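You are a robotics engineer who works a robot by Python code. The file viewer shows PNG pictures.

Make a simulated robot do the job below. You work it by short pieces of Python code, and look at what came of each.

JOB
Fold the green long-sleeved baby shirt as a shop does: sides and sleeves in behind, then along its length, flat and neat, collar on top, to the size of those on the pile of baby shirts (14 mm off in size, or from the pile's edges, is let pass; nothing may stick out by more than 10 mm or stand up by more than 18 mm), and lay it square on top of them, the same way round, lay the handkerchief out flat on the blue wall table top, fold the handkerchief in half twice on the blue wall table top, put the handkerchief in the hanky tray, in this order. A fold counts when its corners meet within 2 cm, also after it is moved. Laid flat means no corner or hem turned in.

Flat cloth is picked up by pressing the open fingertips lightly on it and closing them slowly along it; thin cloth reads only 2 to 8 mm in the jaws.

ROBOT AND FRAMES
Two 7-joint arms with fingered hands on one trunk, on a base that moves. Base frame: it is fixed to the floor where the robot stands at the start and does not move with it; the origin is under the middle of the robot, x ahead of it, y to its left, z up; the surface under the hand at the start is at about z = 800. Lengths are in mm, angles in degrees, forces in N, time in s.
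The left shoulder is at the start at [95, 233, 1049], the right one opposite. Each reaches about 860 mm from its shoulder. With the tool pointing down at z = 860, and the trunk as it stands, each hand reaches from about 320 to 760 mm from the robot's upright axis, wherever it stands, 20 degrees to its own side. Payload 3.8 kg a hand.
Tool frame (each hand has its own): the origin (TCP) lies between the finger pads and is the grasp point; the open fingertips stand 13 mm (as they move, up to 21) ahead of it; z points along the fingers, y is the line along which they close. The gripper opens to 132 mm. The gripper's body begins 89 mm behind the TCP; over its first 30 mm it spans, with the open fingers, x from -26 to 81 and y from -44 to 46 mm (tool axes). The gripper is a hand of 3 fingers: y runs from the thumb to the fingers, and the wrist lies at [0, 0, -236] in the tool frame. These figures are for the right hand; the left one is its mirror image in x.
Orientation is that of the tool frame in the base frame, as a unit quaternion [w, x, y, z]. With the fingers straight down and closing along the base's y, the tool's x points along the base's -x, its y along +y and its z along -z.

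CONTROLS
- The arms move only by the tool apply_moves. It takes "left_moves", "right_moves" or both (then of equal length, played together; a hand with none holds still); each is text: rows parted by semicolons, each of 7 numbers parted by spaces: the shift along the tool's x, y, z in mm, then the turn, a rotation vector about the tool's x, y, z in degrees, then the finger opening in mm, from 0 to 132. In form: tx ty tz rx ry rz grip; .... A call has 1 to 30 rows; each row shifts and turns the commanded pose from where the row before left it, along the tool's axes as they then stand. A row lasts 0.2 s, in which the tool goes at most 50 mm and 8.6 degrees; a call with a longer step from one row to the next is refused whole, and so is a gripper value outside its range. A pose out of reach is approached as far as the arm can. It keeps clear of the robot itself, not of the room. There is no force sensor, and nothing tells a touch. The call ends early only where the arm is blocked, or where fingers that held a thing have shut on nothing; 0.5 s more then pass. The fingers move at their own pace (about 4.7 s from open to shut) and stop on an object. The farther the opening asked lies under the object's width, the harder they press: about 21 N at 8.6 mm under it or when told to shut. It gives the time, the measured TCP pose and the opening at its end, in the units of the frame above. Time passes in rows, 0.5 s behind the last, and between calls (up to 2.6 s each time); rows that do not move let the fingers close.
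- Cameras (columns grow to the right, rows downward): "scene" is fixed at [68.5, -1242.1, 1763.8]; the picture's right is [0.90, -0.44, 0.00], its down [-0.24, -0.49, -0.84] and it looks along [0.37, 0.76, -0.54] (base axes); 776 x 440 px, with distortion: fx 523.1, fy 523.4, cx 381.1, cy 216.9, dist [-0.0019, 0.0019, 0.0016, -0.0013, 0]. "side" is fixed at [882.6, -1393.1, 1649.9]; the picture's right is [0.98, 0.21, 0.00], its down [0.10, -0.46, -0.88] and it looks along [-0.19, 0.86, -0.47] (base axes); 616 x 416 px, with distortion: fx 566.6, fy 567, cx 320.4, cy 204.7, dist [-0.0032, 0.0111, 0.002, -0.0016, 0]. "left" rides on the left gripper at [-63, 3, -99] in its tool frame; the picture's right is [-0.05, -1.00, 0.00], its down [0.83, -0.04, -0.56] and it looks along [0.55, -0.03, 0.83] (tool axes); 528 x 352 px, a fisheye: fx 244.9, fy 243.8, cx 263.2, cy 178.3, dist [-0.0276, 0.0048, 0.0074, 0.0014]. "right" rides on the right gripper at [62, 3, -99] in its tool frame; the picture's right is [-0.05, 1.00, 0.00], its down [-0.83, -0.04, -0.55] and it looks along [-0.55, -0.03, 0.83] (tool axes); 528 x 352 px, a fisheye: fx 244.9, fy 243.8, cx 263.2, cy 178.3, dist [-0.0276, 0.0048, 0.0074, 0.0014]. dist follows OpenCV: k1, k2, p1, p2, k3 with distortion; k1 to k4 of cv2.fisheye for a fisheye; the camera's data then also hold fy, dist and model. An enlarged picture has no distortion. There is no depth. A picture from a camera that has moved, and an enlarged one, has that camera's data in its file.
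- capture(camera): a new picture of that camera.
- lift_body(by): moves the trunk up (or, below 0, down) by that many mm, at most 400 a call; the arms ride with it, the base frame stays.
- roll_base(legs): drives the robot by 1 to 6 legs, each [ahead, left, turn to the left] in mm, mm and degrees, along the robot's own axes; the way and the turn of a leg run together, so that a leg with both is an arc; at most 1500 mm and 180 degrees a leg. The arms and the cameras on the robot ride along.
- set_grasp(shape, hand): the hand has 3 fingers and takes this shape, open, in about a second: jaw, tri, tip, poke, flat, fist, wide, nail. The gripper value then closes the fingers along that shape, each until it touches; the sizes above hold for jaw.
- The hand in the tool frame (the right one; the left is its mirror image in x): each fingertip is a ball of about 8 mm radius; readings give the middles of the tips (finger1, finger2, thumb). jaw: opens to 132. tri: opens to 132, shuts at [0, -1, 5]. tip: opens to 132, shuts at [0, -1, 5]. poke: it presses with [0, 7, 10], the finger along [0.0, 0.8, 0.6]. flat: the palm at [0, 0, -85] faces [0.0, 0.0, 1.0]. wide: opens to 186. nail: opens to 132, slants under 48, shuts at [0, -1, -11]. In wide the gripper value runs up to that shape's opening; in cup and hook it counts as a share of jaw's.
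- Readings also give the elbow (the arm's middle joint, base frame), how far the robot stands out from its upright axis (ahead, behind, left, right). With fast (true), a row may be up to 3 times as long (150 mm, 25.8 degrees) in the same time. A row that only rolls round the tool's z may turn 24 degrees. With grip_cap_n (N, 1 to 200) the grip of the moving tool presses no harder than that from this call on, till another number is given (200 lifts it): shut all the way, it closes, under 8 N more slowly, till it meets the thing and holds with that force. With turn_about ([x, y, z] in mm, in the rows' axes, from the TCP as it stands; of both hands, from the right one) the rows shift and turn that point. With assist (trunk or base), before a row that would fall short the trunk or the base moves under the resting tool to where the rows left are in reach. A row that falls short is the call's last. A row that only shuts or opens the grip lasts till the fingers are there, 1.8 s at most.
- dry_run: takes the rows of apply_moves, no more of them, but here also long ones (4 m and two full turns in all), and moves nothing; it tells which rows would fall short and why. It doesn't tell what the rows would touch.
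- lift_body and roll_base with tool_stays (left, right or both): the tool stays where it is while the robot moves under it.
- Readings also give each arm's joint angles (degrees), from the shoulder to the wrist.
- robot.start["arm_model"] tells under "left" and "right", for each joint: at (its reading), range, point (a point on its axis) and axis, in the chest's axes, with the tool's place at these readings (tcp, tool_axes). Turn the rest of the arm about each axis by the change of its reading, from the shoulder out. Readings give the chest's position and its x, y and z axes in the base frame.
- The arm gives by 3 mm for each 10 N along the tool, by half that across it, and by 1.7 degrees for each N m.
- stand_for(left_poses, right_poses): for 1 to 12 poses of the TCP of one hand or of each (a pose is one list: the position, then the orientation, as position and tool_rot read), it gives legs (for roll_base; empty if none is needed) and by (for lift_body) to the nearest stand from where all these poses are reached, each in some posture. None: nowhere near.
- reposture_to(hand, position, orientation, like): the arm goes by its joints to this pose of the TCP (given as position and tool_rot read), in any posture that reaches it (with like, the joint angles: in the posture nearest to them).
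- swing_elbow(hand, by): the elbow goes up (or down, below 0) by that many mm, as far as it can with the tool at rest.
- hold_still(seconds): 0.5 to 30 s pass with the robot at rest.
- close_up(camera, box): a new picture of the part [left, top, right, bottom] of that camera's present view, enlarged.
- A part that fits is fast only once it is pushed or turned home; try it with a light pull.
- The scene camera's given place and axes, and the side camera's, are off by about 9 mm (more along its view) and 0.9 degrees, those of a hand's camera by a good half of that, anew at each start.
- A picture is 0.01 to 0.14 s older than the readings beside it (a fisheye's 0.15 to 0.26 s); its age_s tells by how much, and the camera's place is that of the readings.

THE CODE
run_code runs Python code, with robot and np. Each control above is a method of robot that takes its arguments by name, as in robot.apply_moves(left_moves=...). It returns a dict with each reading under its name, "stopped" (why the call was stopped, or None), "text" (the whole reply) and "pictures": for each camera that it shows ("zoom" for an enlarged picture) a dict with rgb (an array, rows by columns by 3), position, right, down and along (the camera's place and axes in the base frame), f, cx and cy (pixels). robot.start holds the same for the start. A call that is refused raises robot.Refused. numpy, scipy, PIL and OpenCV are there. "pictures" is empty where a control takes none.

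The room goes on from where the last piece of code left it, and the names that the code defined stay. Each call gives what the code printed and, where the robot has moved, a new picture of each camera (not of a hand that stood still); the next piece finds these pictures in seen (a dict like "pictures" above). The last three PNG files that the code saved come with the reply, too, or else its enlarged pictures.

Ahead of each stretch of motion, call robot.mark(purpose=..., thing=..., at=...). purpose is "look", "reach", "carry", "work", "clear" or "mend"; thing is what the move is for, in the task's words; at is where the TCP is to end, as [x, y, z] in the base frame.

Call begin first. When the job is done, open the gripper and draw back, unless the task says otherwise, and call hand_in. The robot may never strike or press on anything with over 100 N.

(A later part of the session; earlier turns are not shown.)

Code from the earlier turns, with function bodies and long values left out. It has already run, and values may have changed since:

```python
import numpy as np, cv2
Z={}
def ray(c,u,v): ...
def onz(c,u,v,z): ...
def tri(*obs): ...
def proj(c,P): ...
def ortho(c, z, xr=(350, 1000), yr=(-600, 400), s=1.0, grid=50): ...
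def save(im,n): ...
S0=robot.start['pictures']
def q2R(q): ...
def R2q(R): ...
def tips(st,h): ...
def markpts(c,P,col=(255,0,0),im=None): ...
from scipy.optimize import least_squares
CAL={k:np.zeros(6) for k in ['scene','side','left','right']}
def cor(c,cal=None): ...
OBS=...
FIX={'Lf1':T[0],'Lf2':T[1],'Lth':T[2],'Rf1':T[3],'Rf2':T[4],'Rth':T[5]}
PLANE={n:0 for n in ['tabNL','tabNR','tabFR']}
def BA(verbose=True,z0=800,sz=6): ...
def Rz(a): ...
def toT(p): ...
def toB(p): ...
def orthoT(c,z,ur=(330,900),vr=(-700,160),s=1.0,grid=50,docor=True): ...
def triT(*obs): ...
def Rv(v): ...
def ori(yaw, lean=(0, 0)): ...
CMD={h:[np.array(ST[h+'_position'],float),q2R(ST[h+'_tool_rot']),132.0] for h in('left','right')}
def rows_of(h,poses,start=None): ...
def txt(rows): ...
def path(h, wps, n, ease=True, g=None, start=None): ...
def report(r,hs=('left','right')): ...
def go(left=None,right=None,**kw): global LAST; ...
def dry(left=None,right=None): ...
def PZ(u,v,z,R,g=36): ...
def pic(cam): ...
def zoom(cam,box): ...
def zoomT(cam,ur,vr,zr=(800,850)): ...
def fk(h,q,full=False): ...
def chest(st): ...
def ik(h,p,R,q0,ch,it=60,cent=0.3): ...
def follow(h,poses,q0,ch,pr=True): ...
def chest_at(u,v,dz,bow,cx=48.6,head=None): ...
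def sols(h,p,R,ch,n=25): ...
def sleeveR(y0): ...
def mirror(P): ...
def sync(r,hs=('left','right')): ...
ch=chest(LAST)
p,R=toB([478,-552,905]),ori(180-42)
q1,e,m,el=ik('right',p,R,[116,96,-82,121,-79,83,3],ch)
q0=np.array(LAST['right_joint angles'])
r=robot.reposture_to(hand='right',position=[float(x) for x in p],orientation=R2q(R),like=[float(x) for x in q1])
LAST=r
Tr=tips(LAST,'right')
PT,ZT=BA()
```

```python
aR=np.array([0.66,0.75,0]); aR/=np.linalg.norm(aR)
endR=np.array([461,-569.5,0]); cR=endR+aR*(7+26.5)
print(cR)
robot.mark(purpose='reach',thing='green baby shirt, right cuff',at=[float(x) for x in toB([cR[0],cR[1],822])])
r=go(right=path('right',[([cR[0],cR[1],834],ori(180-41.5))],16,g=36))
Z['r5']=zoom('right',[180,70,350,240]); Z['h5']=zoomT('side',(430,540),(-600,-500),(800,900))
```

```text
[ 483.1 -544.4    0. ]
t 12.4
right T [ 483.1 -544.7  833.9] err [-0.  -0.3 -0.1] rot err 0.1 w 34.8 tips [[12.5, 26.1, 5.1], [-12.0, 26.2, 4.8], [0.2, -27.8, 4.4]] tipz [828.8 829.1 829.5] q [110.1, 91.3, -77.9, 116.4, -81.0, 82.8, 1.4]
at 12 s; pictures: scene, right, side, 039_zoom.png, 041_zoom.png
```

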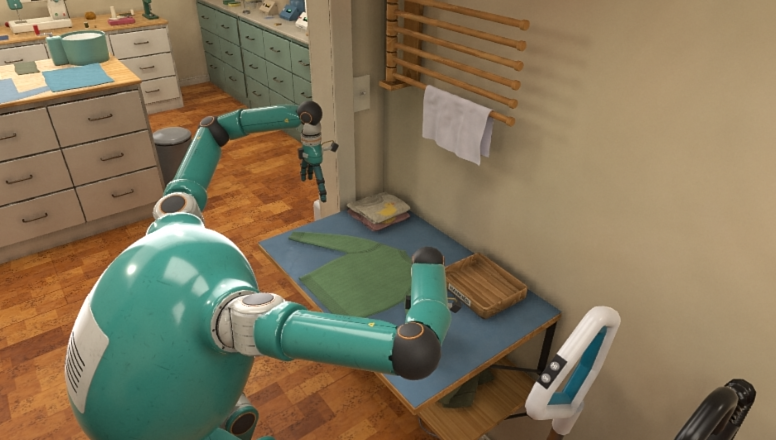

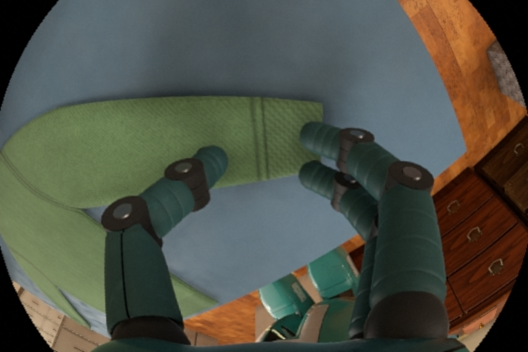

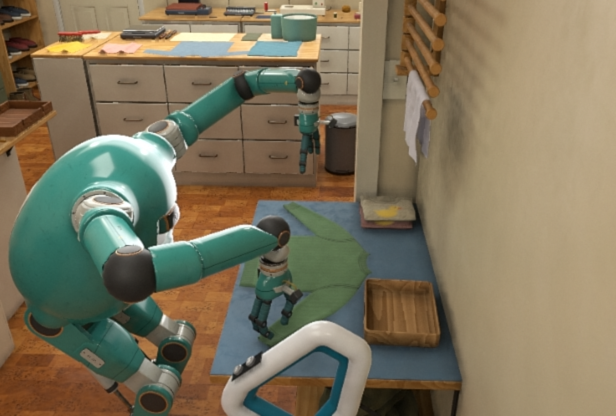

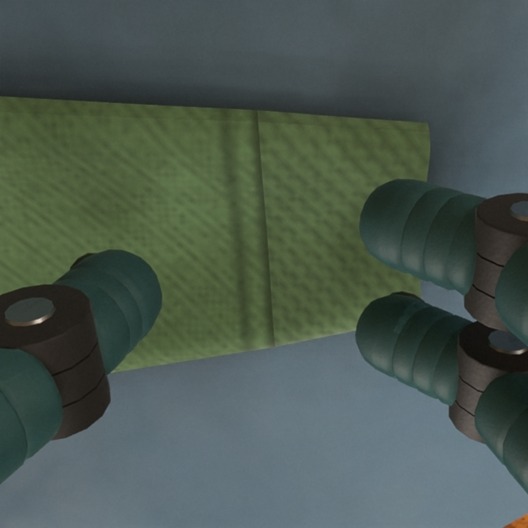

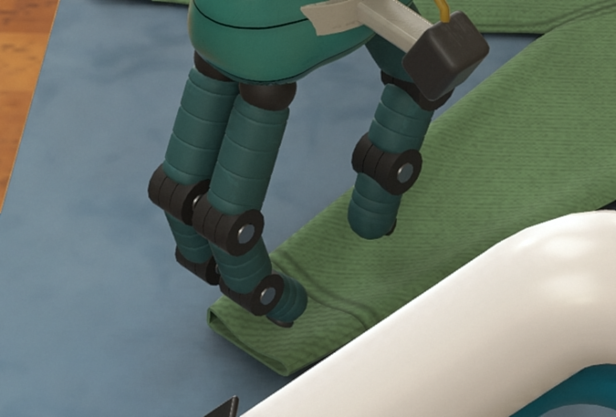

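```python
# calibration with one small true-pose offset per arm posture
Z['r1']['pid']=Z['r2']['pid']=S0['right']['pid']='R0'; Z['l1']['pid']=Z['l2']['pid']=S0['left']['pid']='L0'
Z['r3']['pid']='R1'; Z['r4']['pid']='R2'; Z['r5']['pid']='R2'
FPID={'Lf1':'L0','Lf2':'L0','Lth':'L0','Rf1':'R0','Rf2':'R0','Rth':'R0'}
def addtips(tag,P,pid,obs):
    for i,o in enumerate(obs):
        if o: n=tag+str(i); OBS[n]=o; FIX[n]=P[i]; FPID[n]=pid
addtips('t4_',Tr,'R2',[[(Z['r4'],439,227),(Z['h4'],213,347)],[(Z['r4'],420,275),(Z['h4'],174,321)],[(Z['r4'],67,274),(Z['h4'],460,174)]])
addtips('t5_',tips(LAST,'right'),'R2',[[(Z['r5'],404,224),(Z['h5'],287,301)],[(Z['r5'],394,333)],[(Z['r5'],118,293),(Z['h5'],371,217)]])
OBS['cuffR2']+= [(Z['r5'],429,123),(Z['h5'],289,373)]; OBS['cuffR1']+=[(Z['h5'],208,310)]
OBS['Lf1'].append((S0['left'],129,146)); OBS['Lf2'].append((S0['left'],139,180)); OBS['Lth'].append((S0['left'],390,172))
POFF={}
def cor(c,cal=None,poff=None):
    d=(CAL if cal is None else cal)[c['cam']]
    B=c.get('toolR',np.eye(3))
    Rm=cv2.Rodrigues(np.radians(B@d[3:]))[0]
    o=dict(c); pos=np.array(c['position'])+B@d[:3]
    po=(POFF if poff is None else poff).get(c.get('pid'))
    if po is not None:
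        R2=cv2.Rodrigues(np.radians(po[3:]))[0]; Rm=R2@Rm
        tcp=np.array(c['position'])-B@np.array([62 if c['cam']=='right' else -63,3,-99]); pos=tcp+R2@(pos-tcp)+po[:3]
    o['position']=pos
    for k in ['right','down','along']: o[k]=Rm@np.array(c[k])
    return o
def BA(verbose=True,z0=800,sz=6):
    names=list(OBS); cams=list(CAL)
    pids=sorted({c['pid'] for n in names for c,_,_ in OBS[n] if 'pid' in c}|set(FPID.values())); k0=24+6*len(pids)
    x0=[CAL[k] for k in cams]+[POFF.get(k,np.zeros(6)) for k in pids]
    for n in names:
        if n in FIX: x0.append(FIX[n])
        elif n in PLANE: c,u,v=OBS[n][0]; x0.append(onz(cor(c),u,v,z0))
        else: x0.append(tri(*[(cor(c),u,v) for c,u,v in OBS[n]])[0])
    x0=np.concatenate(x0+[[z0]])
    def res(x,rep=False):
        cal={k:x[6*i:6*i+6] for i,k in enumerate(cams)}; po={k:x[24+6*i:30+6*i] for i,k in enumerate(pids)}; P=x[k0:-1].reshape(-1,3); zt=x[-1]
        out=[]
        for k in cams:
            s=(7,0.55) if k in('scene','side') else (3,0.35)
            out+=list(cal[k][:3]/s[0])+list(cal[k][3:]/s[1])
        for k in pids: out+=list(po[k][:3]/2.0)+list(po[k][3:]/0.25)
        out.append((zt-z0)/sz)
        cache={}
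        for n,p in zip(names,P):
            if n in FIX: out+=list((p-FIX[n]-po[FPID[n]][:3])/0.6)
            if n in PLANE: out.append((p[2]-zt-PLANE[n])/(0.5 if PLANE[n]==0 else 2))
            e=[]
            for c,u,v in OBS[n]:
                if id(c) not in cache: cache[id(c)]=cor(c,cal,po)
                cc=cache[id(c)]
                d=np.linalg.norm(p-cc['position']); sig=np.hypot(1.0,0.8*cc['f']/d)
                r_=(proj(cc,p)-[u,v])/sig; out+=list(r_); e.append(round(float(np.linalg.norm(r_)),1))
            if rep: print(n,toT(p),e)
        return np.array(out)
    s=least_squares(res,x0,loss='soft_l1',f_scale=2,max_nfev=25)
    for i,k in enumerate(cams): CAL[k]=s.x[6*i:6*i+6]; print(k,np.round(CAL[k],2).tolist())
    for i,k in enumerate(pids): POFF[k]=s.x[24+6*i:30+6*i]; print(k,toT(POFF[k][:3]),np.round(POFF[k][3:],2).tolist())
    if verbose: res(s.x,True)
    print('table z',s.x[-1])
    return dict(zip(names,s.x[k0:-1].reshape(-1,3))),s.x[-1]
PT,ZT=BA()
```

```text
scene [7.06, 18.05, 4.44, 0.31, -0.47, -0.16]
side [-5.5, -0.86, 6.3, 0.18, -0.45, 0.06]
left [-2.97, -1.41, -5.17, -0.3, -0.19, 0.46]
right [-0.55, -0.47, -3.85, -0.07, -0.57, -0.01]
L0 [-0.5  3.1 -0. ] [0.17, -0.09, -0.23]
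R0 [-0.  -1.6  0.2] [-0.06, -0.04, 0.4]
R1 [ 1.5 -1.6 -0.5] [-0.13, 0.13, 0.09]
R2 [-1.1 -0.3 -0.8] [-0.01, 0.52, -0.66]
tabNL [358.2 117.5 801.7] [0.1, 0.3, 0.5, 0.4, 0.4]
tabNR [ 358.9 -665.5  801.4] [0.6, 0.5, 0.8, 1.4, 4.1]
tabFR [ 874.8 -665.1  802.1] [0.7, 0.1, 1.3, 0.6]
hemL [ 371.1 -125.7  808.4] [0.8, 1.1, 0.8]
hemR [ 371.5 -364.2  805.6] [2.2, 0.1, 2.4, 0.7, 1.5, 0.2, 1.9]
pitR [ 556.  -381.4  804.4] [1.1, 0.3, 0.5, 0.8, 1.0]
pitL [ 555.  -103.5  804.6] [0.4, 0.2, 0.4]
neckL [ 709.8 -196.2  803.5] [0.5, 0.6, 0.3]
neckR [ 709.7 -286.5  803.5] [0.6, 0.9, 0.3]
cuffR1 [ 443.6 -556.6  807.3] [1.5, 0.8, 0.9, 0.7, 0.5, 1.7]
cuffR2 [ 476.1 -585.2  806.7] [0.5, 1.0, 0.6, 1.5, 0.5, 0.6]
cuffL1 [443.5  74.6 807. ] [0.7, 0.5]
cuffL2 [472.6  99.4 805.7] [0.5, 0.5]
Rf1 [ 330.5 -288.   984.4] [0.1, 0.5]
Rf2 [ 353.2 -292.9  984.5] [0.8, 0.8]
Rth [ 313.8 -436.6  984.7] [0.6, 0.8]
Lf1 [552.4  98.7 983.3] [0.4, 0.9]
Lf2 [529.1 102.7 983.5] [0.6, 0.3]
Lth [513.8 -46.1 984.2] [0.1, 1.2]
t4_0 [ 436.1 -614.9  899.2] [1.9, 1.2]
t4_1 [ 419.  -598.8  898.7] [0.6, 0.3]
t4_2 [ 527.1 -496.6  900.8] [1.3, 1.1]
t5_0 [ 474.  -572.6  828.2] [1.0, 0.4]
t5_1 [ 455.9 -556.7  828.2] [0.6]
t5_2 [ 500.1 -525.1  828.2] [1.3, 1.0]
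table z 801.8694811367752
at 12 s; pictures: none, as the robot has not moved
```

```python
robot.mark(purpose='reach',thing='green baby shirt, right cuff',at=[float(x) for x in toB([cR[0],cR[1],815])])
r=go(right=path('right',[([cR[0],cR[1],815],ori(180-41.5))],5))
_=zoomT('side',(440,520),(-595,-515),(800,860))
```

```text
t 13.8
right T [ 483.6 -544.   818.3] err [0.5 0.3 3.3] rot err 0.3 w 35.5 tips [[12.5, 26.1, 5.1], [-12.0, 26.2, 4.8], [-0.5, -26.2, 4.4]] tipz [813.2 813.4 814. ] q [108.1, 90.8, -78.4, 116.6, -82.7, 80.7, 1.7]
at 14 s; pictures: scene, right, side, 045_zoom.png
```

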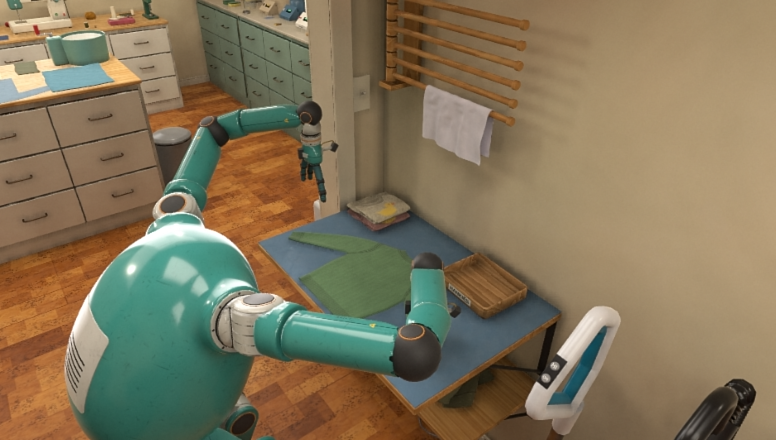

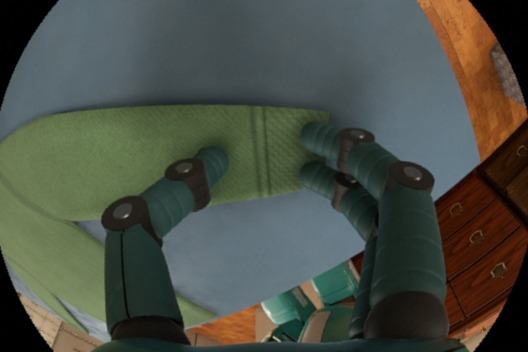

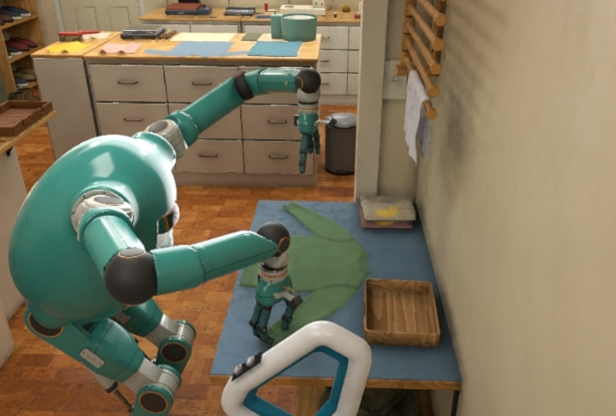

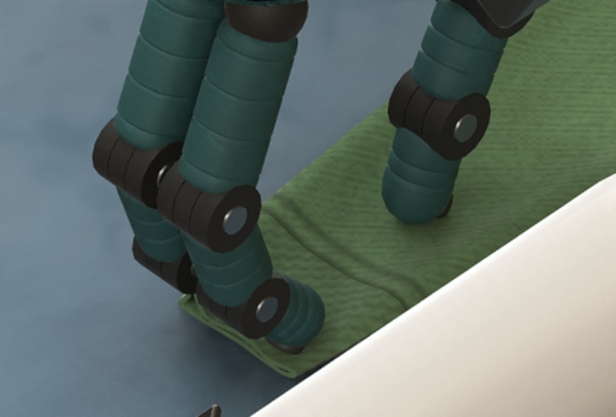

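```python
def pinch(h,g0,g1=0,shift=0.5,dz=0,step=4.5,hold=2):
    # close along the cloth; shift>0 keeps the thumb still (0.5), <0 keeps the fingers still
    p,R,_=CMD[h]; n=int(np.ceil((g0-g1)/step)); out=[]
    for k in range(1,n+1):
        g=g0+(g1-g0)*k/n; out.append((p-R[:,1]*shift*min(g0-g,g0-4)+np.array([0,0,dz*min(1,k/2)]),R,g))
    return out+[out[-1]]*hold
robot.mark(purpose='reach',thing='green baby shirt, right cuff',at=[float(x) for x in toB([cR[0]+10,cR[1]+12,817])])
r=go(right=pinch('right',36,dz=1.5))
_=zoomT('side',(440,540),(-595,-495),(800,860)); _=zoom('right',[180,70,350,240])
```

```text
t 16.2
right T [ 493.6 -532.5  816.9] err [-0.1 -0.1  0.4] rot err 0.2 w 4.8 tips [[12.3, 7.3, 3.5], [-12.0, 7.5, 3.3], [0.9, -3.3, 0.0]] tipz [813.4 813.6 816.9] q [110.7, 87.9, -81.0, 114.7, -82.6, 80.5, 2.7]
at 16 s; pictures: scene, right, side, 049_zoom.png, 050_zoom.png
```

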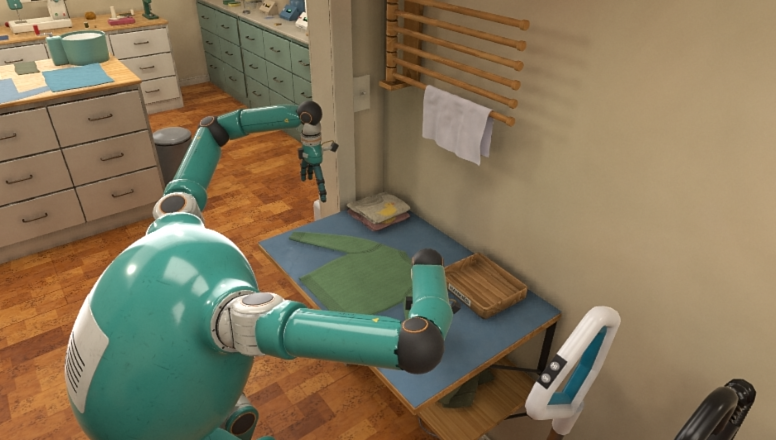

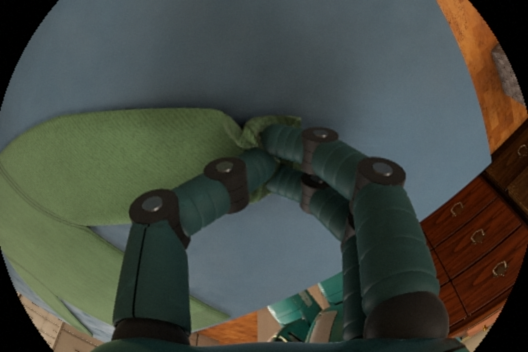

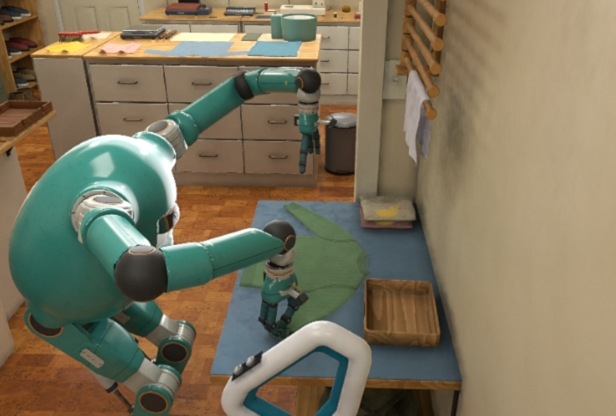

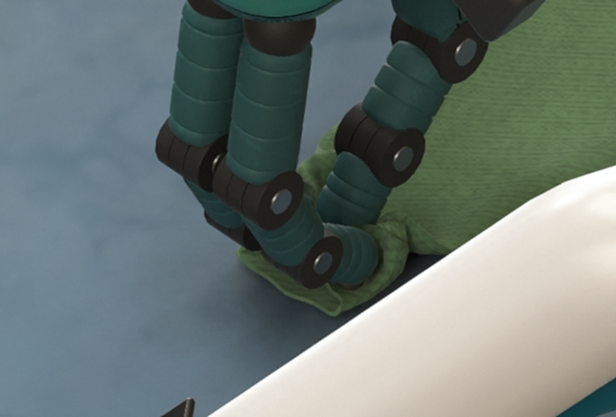

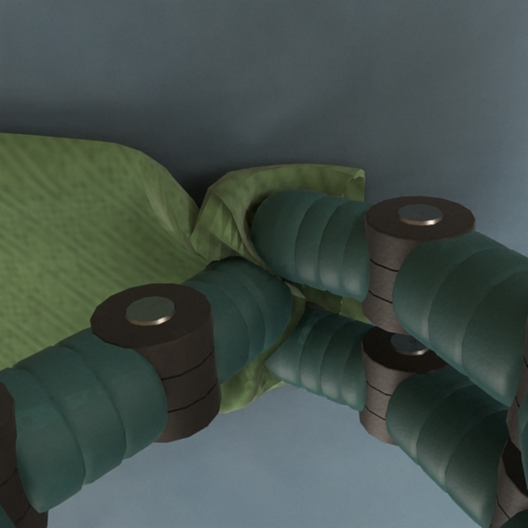

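```python
def arcR(th,rad=203,zs=0.93):
    a=np.radians(th); s=np.sin(a)
    return ([496+4*th/180,-323-rad*np.cos(a),817+rad*zs*s],ori(138.5+56*th/180,(-15*s,0)))
aL=np.array([0.66,-0.75,0]); aL/=np.linalg.norm(aL); endL=np.array([458,87,0]); cL=endL+aL*33.5
robot.mark(purpose='work',thing='green baby shirt, right side and sleeve',at=[float(x) for x in toB([500,-121,850])])
pr=path('right',[arcR(t) for t in (12,25,40,55,70,85,100,115)],20)
pl=path('left',[([cL[0],cL[1]+5,890],ori(41.5))],20,g=36)
r=go(left=pl,right=pr)
_=zoomT('side',(350,730),(-450,-100),(800,1000))
```

```text
t 20.6
left T [480.7  66.8 890.1] err [ 0.6 -0.   0.1] rot err 0.2 w 36.5 tips [[-11.9, 25.7, 5.0], [12.7, 25.6, 5.0], [0.3, -26.8, 4.3]] tipz [885.  885.1 885.8] q [123.3, 94.5, -84.0, 115.4, -74.5, 87.7, -0.8]
right T [ 498.9 -237.1  987.3] err [ 0.3  0.1 -0.8] rot err 0.3 w 4.3 tips [[12.0, 6.4, 3.3], [-12.0, 7.5, 3.3], [0.9, -3.3, 0.0]] tipz [986.8 981.  987.6] q [137.6, 45.5, -72.4, 101.3, -80.8, 95.9, 2.6]
at 21 s; pictures: scene, right, left, side, 054_zoom.png
```

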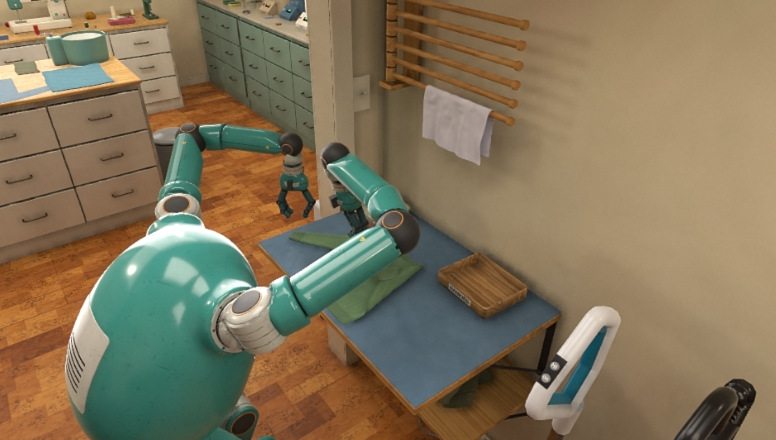

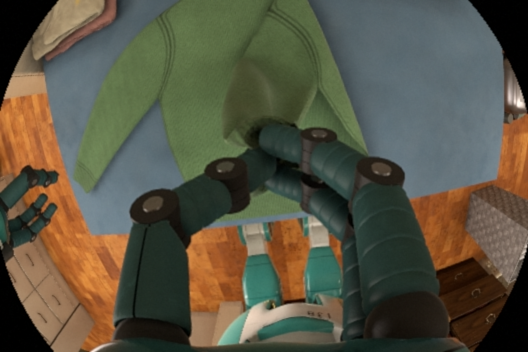

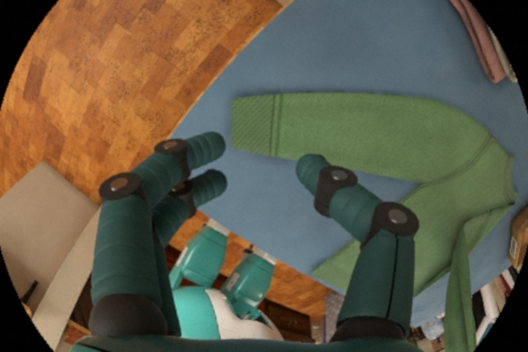

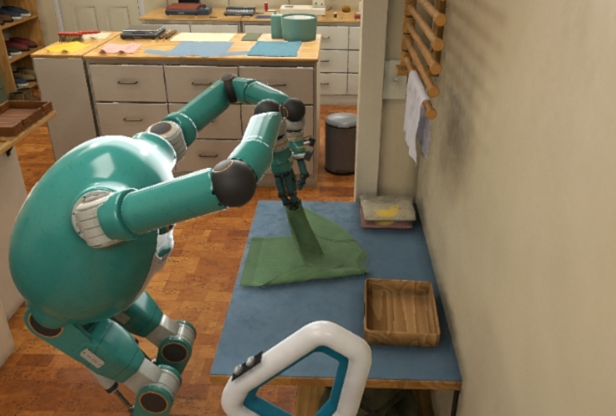

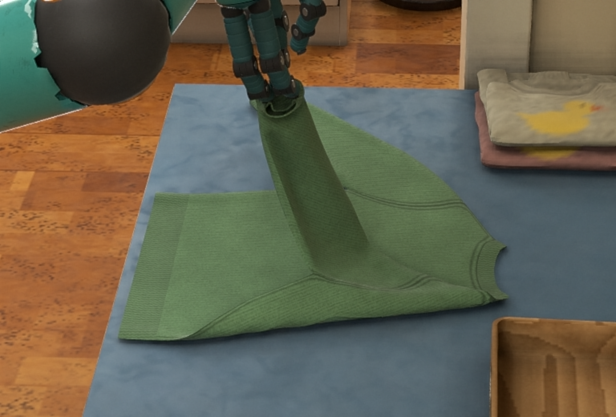

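```python
def views(ur=(340,740),vr=(-450,-50),z=808,s=2,cams=('side','right'),zr=(800,850),name='a.png'):
    ims=[];cs={}
    for cam in cams:
        c=zoomT(cam,ur,vr,zr); cs[cam]=c; ims.append(orthoT(c,z,ur,vr,s))
    save(np.hstack(ims),name); return cs
cs=views()
save(cs['right']['rgb'],'b.png')
c=zoomT('scene',(350,730),(-450,-100),(800,900)); save(c['rgb'],'c.png')
```

```text
at 21 s; pictures: a.png, b.png, c.png
```

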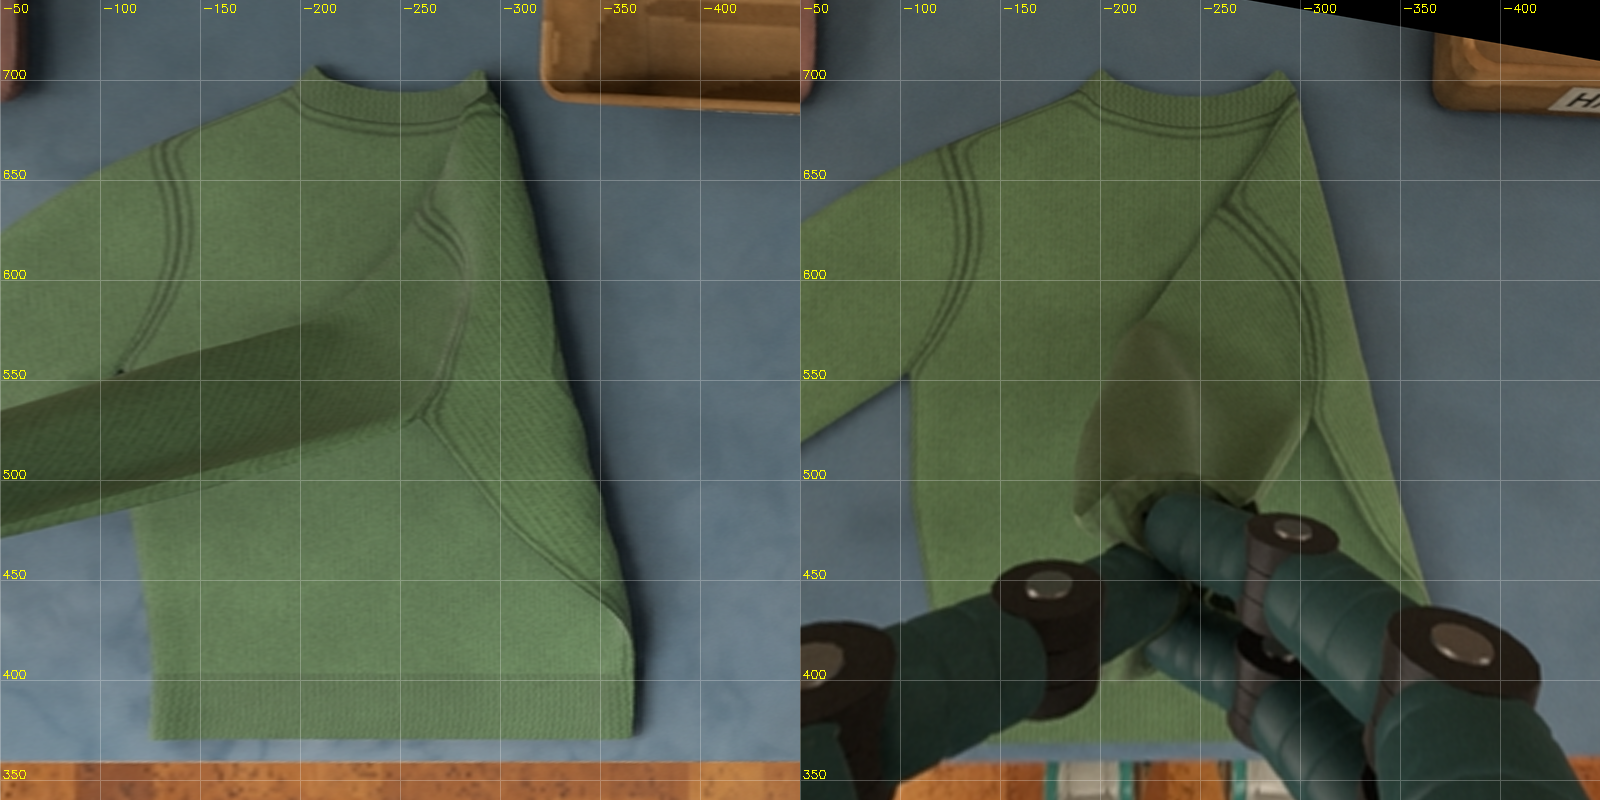

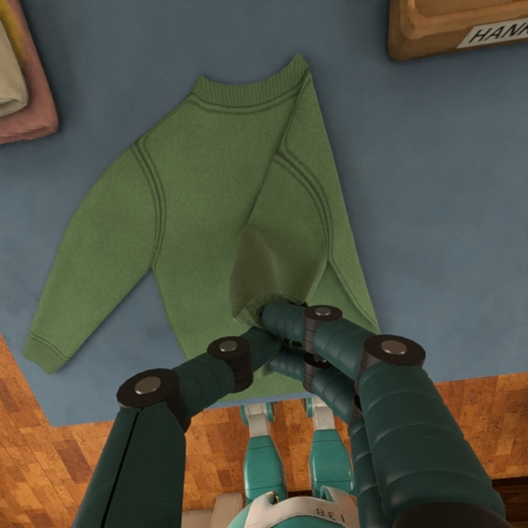

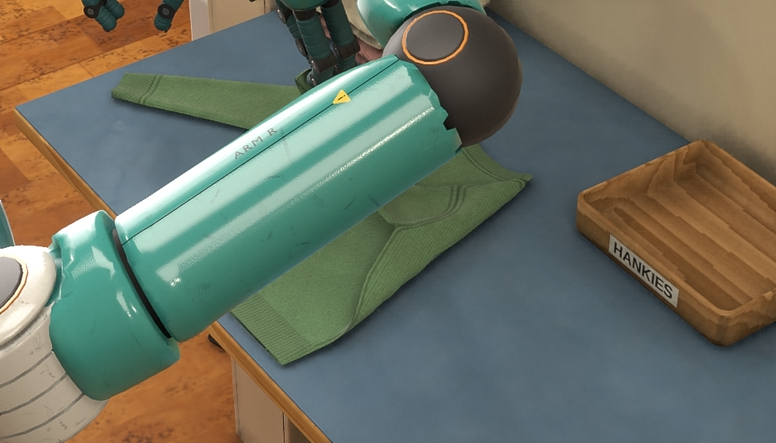

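```python
pr=path('right',[([522,-192,966],ori(180,(-11,0))),([540,-138,910],ori(186,(-6,0)))],9)
r=go(right=pr)
cs=views()
save(cs['right']['rgb'],'b.png');save(cs['side']['rgb'],'c.png')
```

```text
t 23.2
right T [ 539.6 -138.1  909.7] err [-0.4 -0.1 -0.3] rot err 0.3 w 4.3 tips [[12.0, 6.4, 3.3], [-12.3, 6.9, 4.3], [0.9, -3.3, 0.0]] tipz [907.8 904.2 909.8] q [132.9, 24.7, -77.3, 73.5, -83.1, 91.6, -18.3]
at 23 s; pictures: scene, right, side, a.png, b.png, c.png
```

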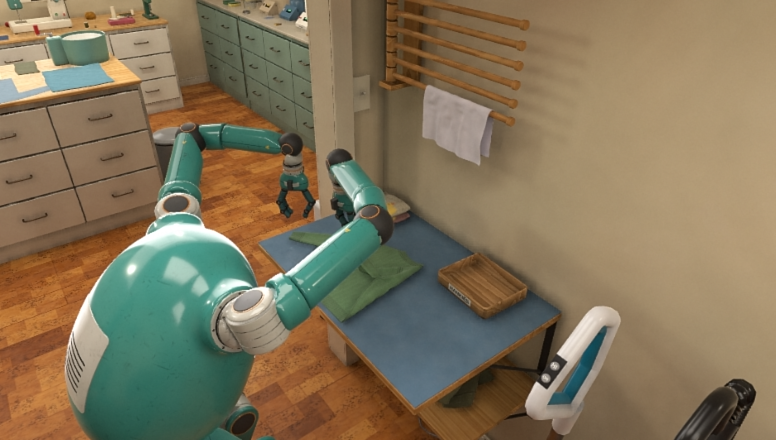

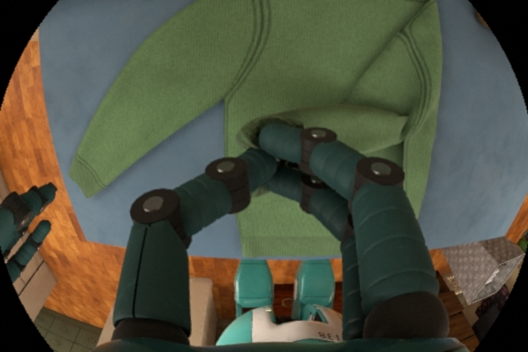

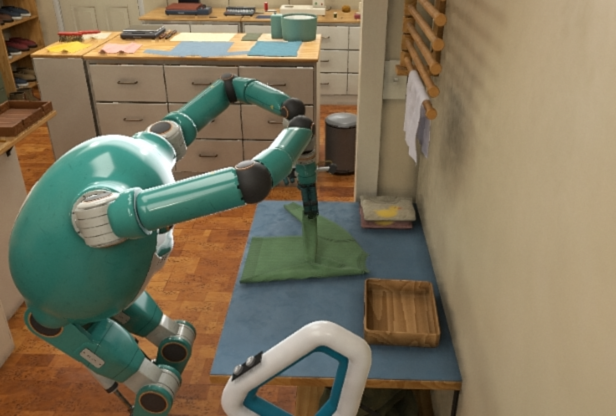

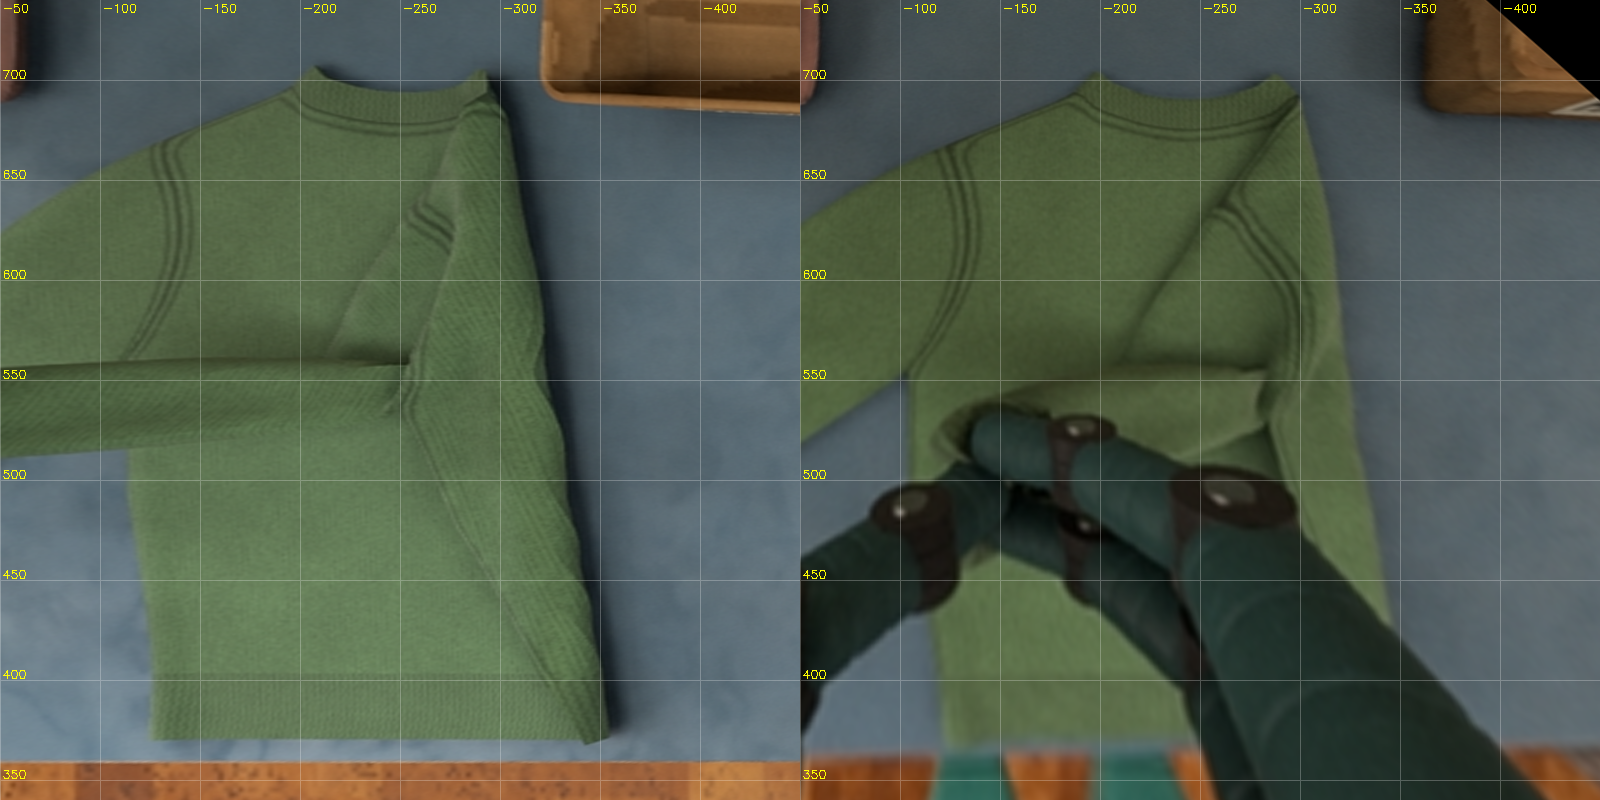

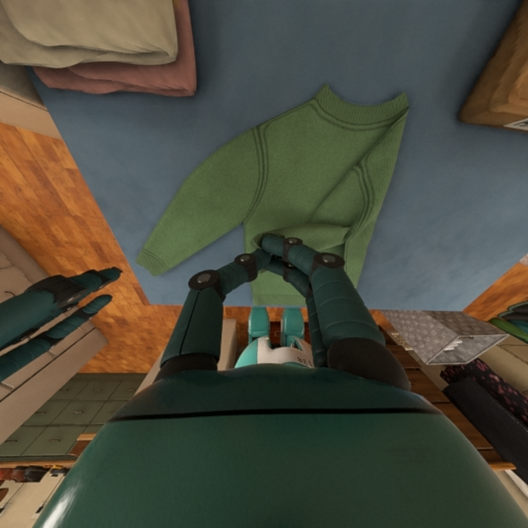

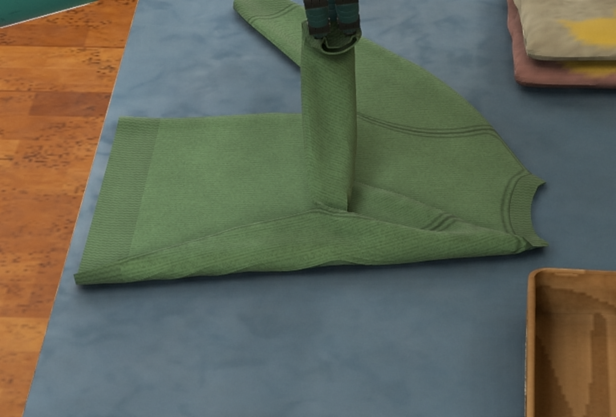

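```python
robot.mark(purpose='mend',thing='green baby shirt, right side fold',at=[float(x) for x in toB([530,-335,1022])])
pr=path('right',[([535,-215,980],ori(180,(-11,0))),([530,-335,1022],ori(172,(-15,0)))],10)
r=go(right=pr)
cs=views()
save(cs['side']['rgb'],'c.png')
```

```text
t 25.7
right T [ 529.7 -335.8 1022.3] err [-0.3 -0.8  0.3] rot err 0.3 w 4.3 tips [[12.0, 6.4, 3.3], [-12.3, 6.9, 4.3], [0.9, -3.3, 0.0]] tipz [1021.9 1014.8 1022.6] q [136.7, 60.3, -70.9, 102.9, -79.0, 98.2, -8.0]
at 26 s; pictures: scene, right, side, a.png, c.png
```

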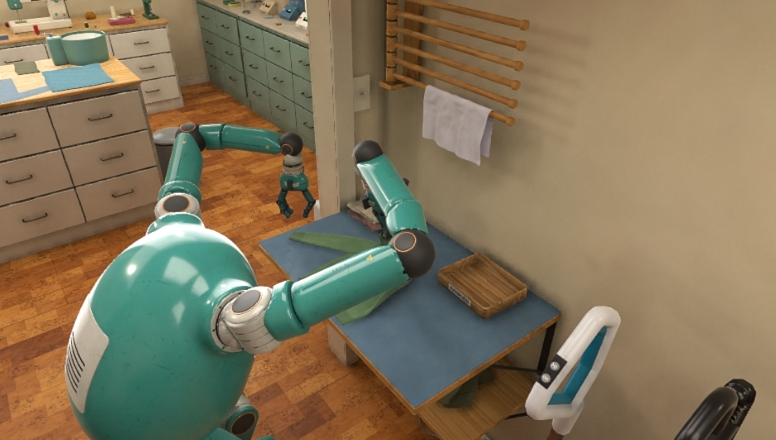

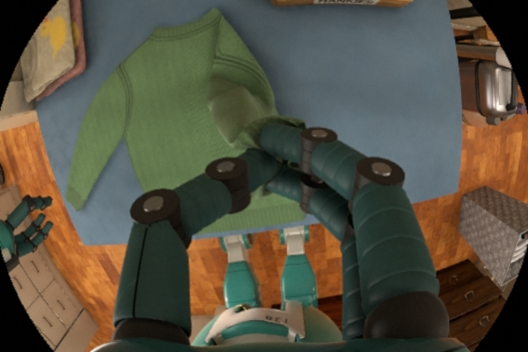

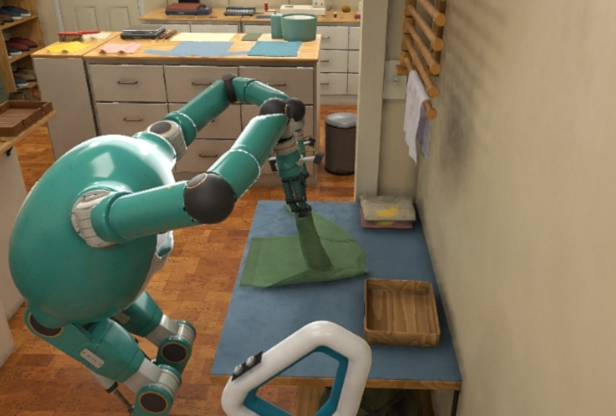

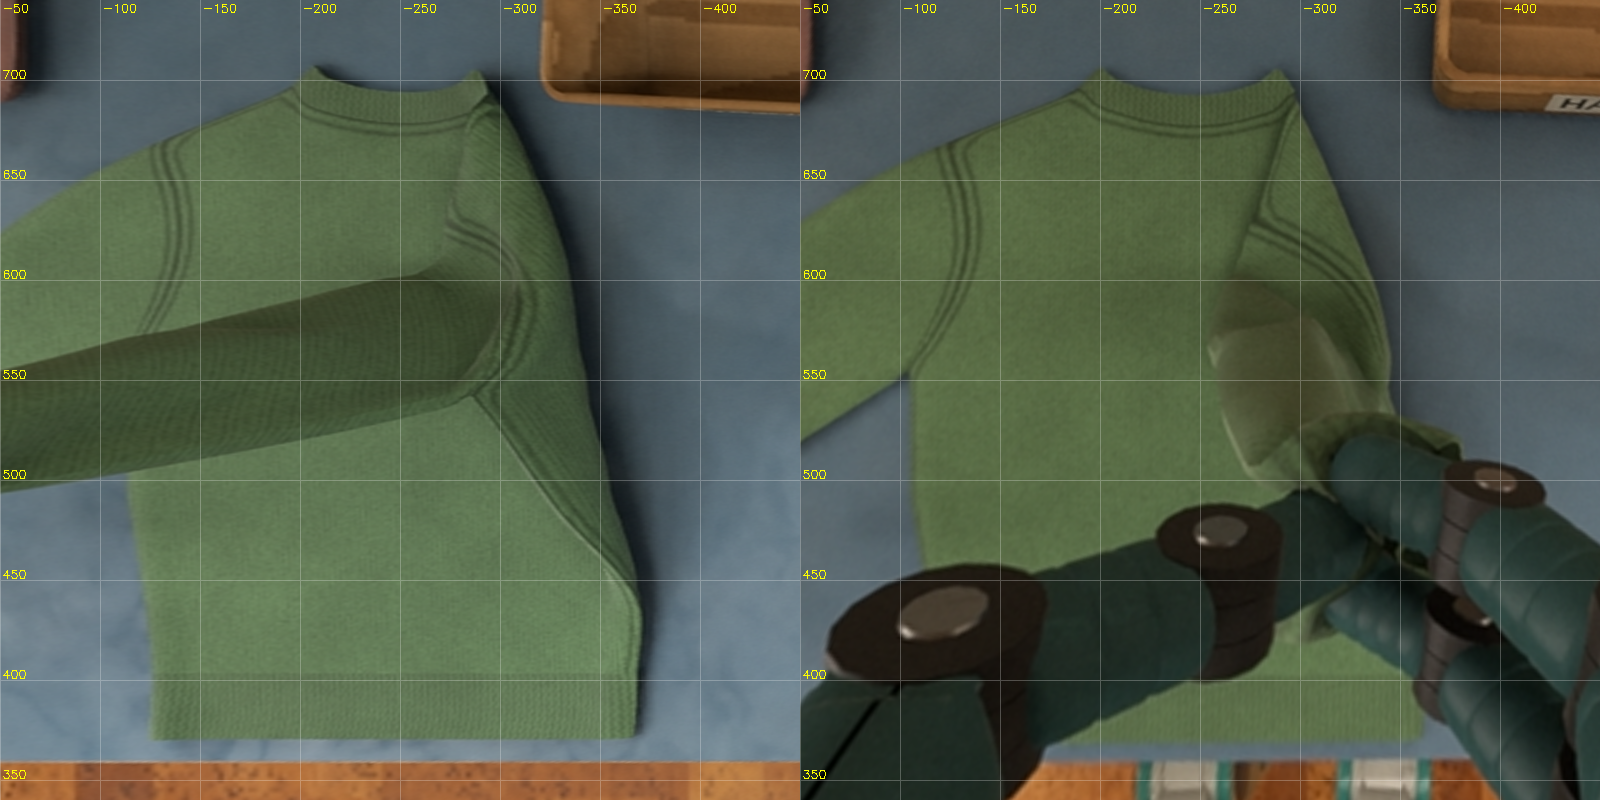

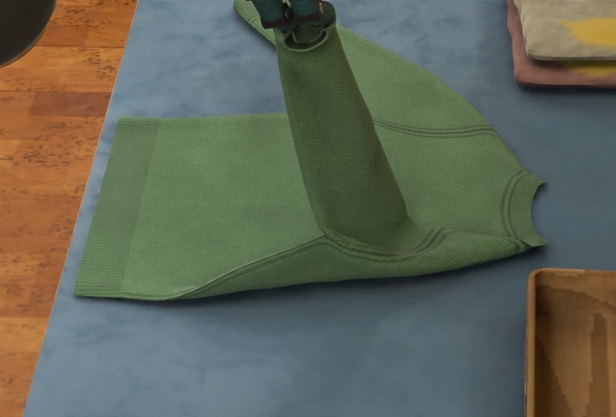

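```python
pr=path('right',[([535,-362,1046],ori(172,(-15,0)))],5)
r=go(right=pr)
cs=views()
save(cs['side']['rgb'],'c.png')
```

```text
t 28.0
right T [ 534.8 -362.3 1045.8] err [-0.2 -0.3 -0.2] rot err 0.4 w 4.3 tips [[12.0, 6.4, 3.3], [-12.3, 6.9, 4.3], [0.9, -3.3, 0.0]] tipz [1045.4 1038.3 1046.1] q [137.6, 63.6, -69.5, 100.9, -77.6, 100.9, -12.6]
at 28 s; pictures: scene, right, side, a.png, c.png
```

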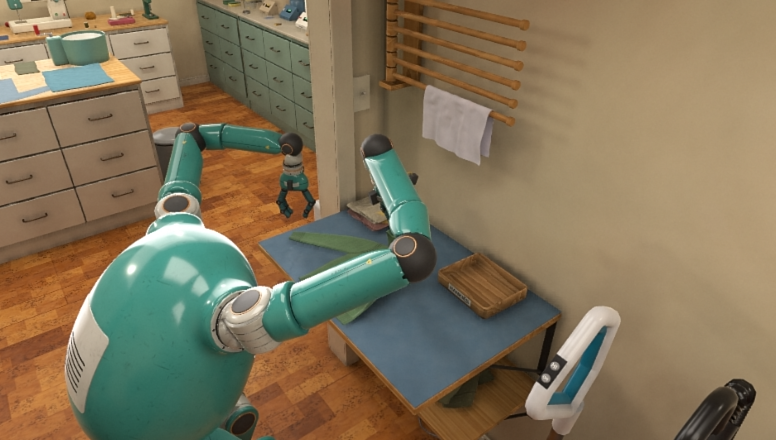

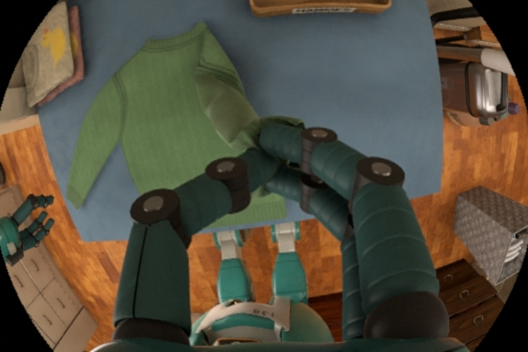

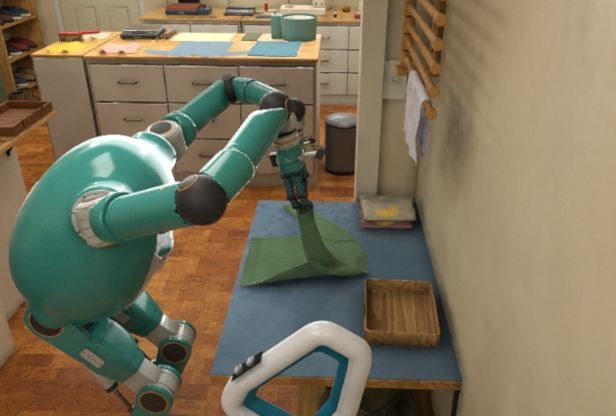

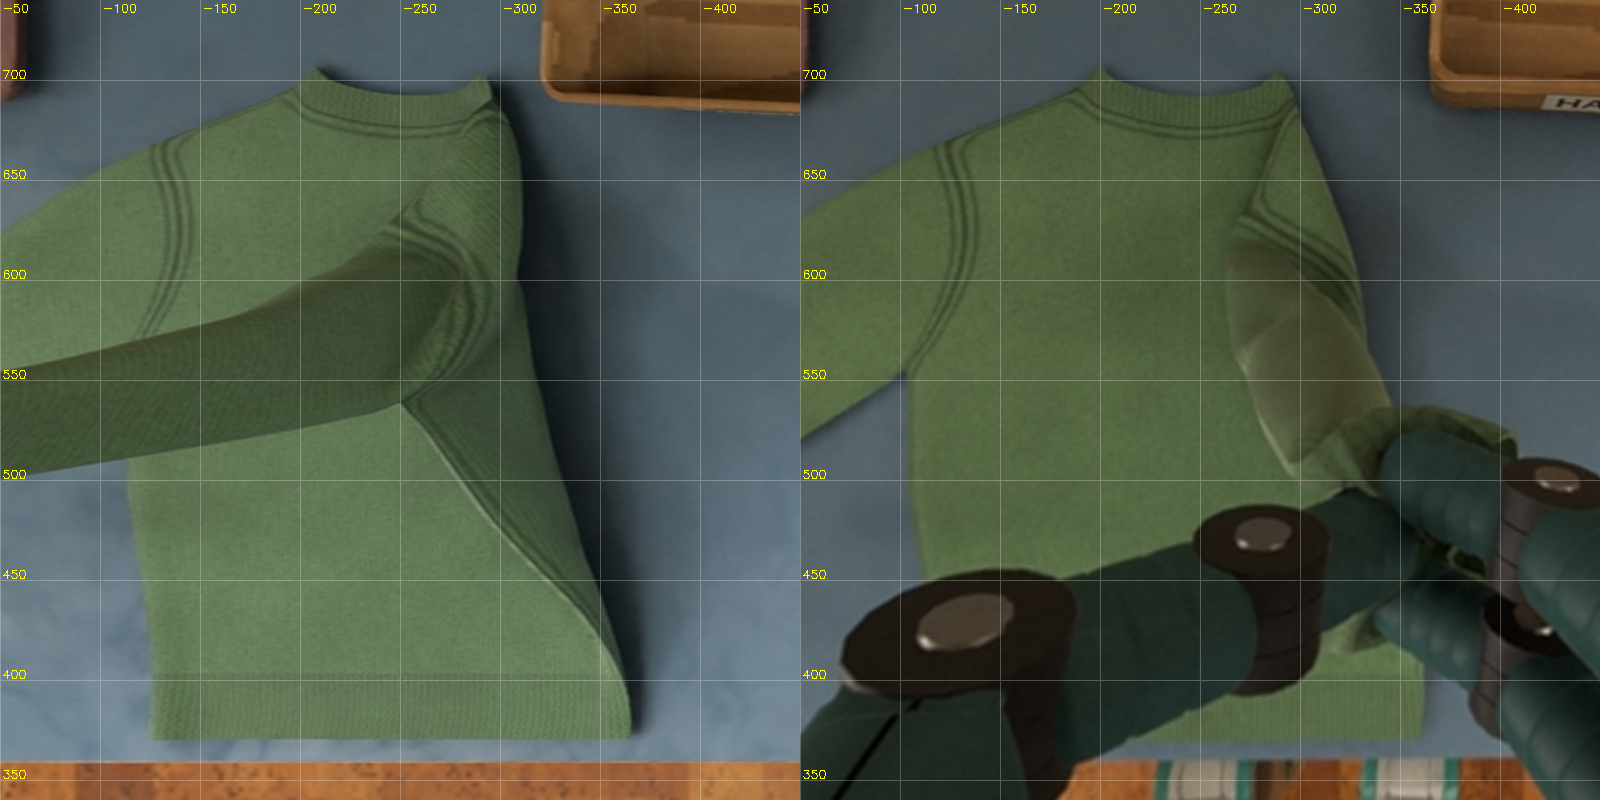

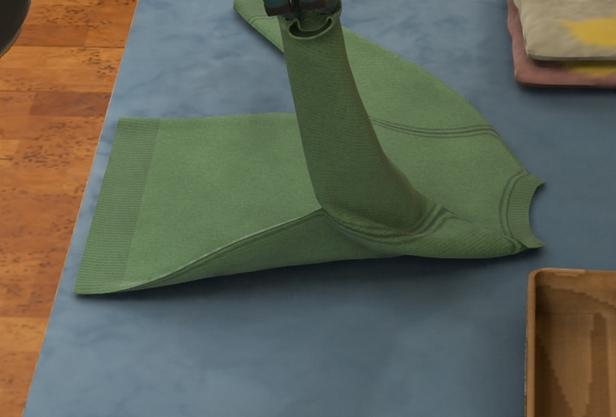

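```python
robot.mark(purpose='mend',thing='green baby shirt, right side fold',at=[float(x) for x in toB([490,-478,955])])
pr=path('right',[([500,-425,1008],ori(164,(-12,0))),([490,-478,955],ori(158,(-8,0)))],9)
r=go(right=pr)
cs=views(vr=(-500,-100))
save(cs['side']['rgb'],'c.png')
```

```text
t 30.3
right T [ 490.  -478.5  954.9] err [-0.  -0.5 -0.1] rot err 0.3 w 3.6 tips [[12.0, 6.4, 3.3], [-12.3, 6.9, 4.3], [0.9, -3.3, 0.0]] tipz [952.8 948.7 955.2] q [125.8, 85.6, -71.7, 117.5, -75.3, 93.4, -6.7]
at 30 s; pictures: scene, right, side, a.png, c.png
```

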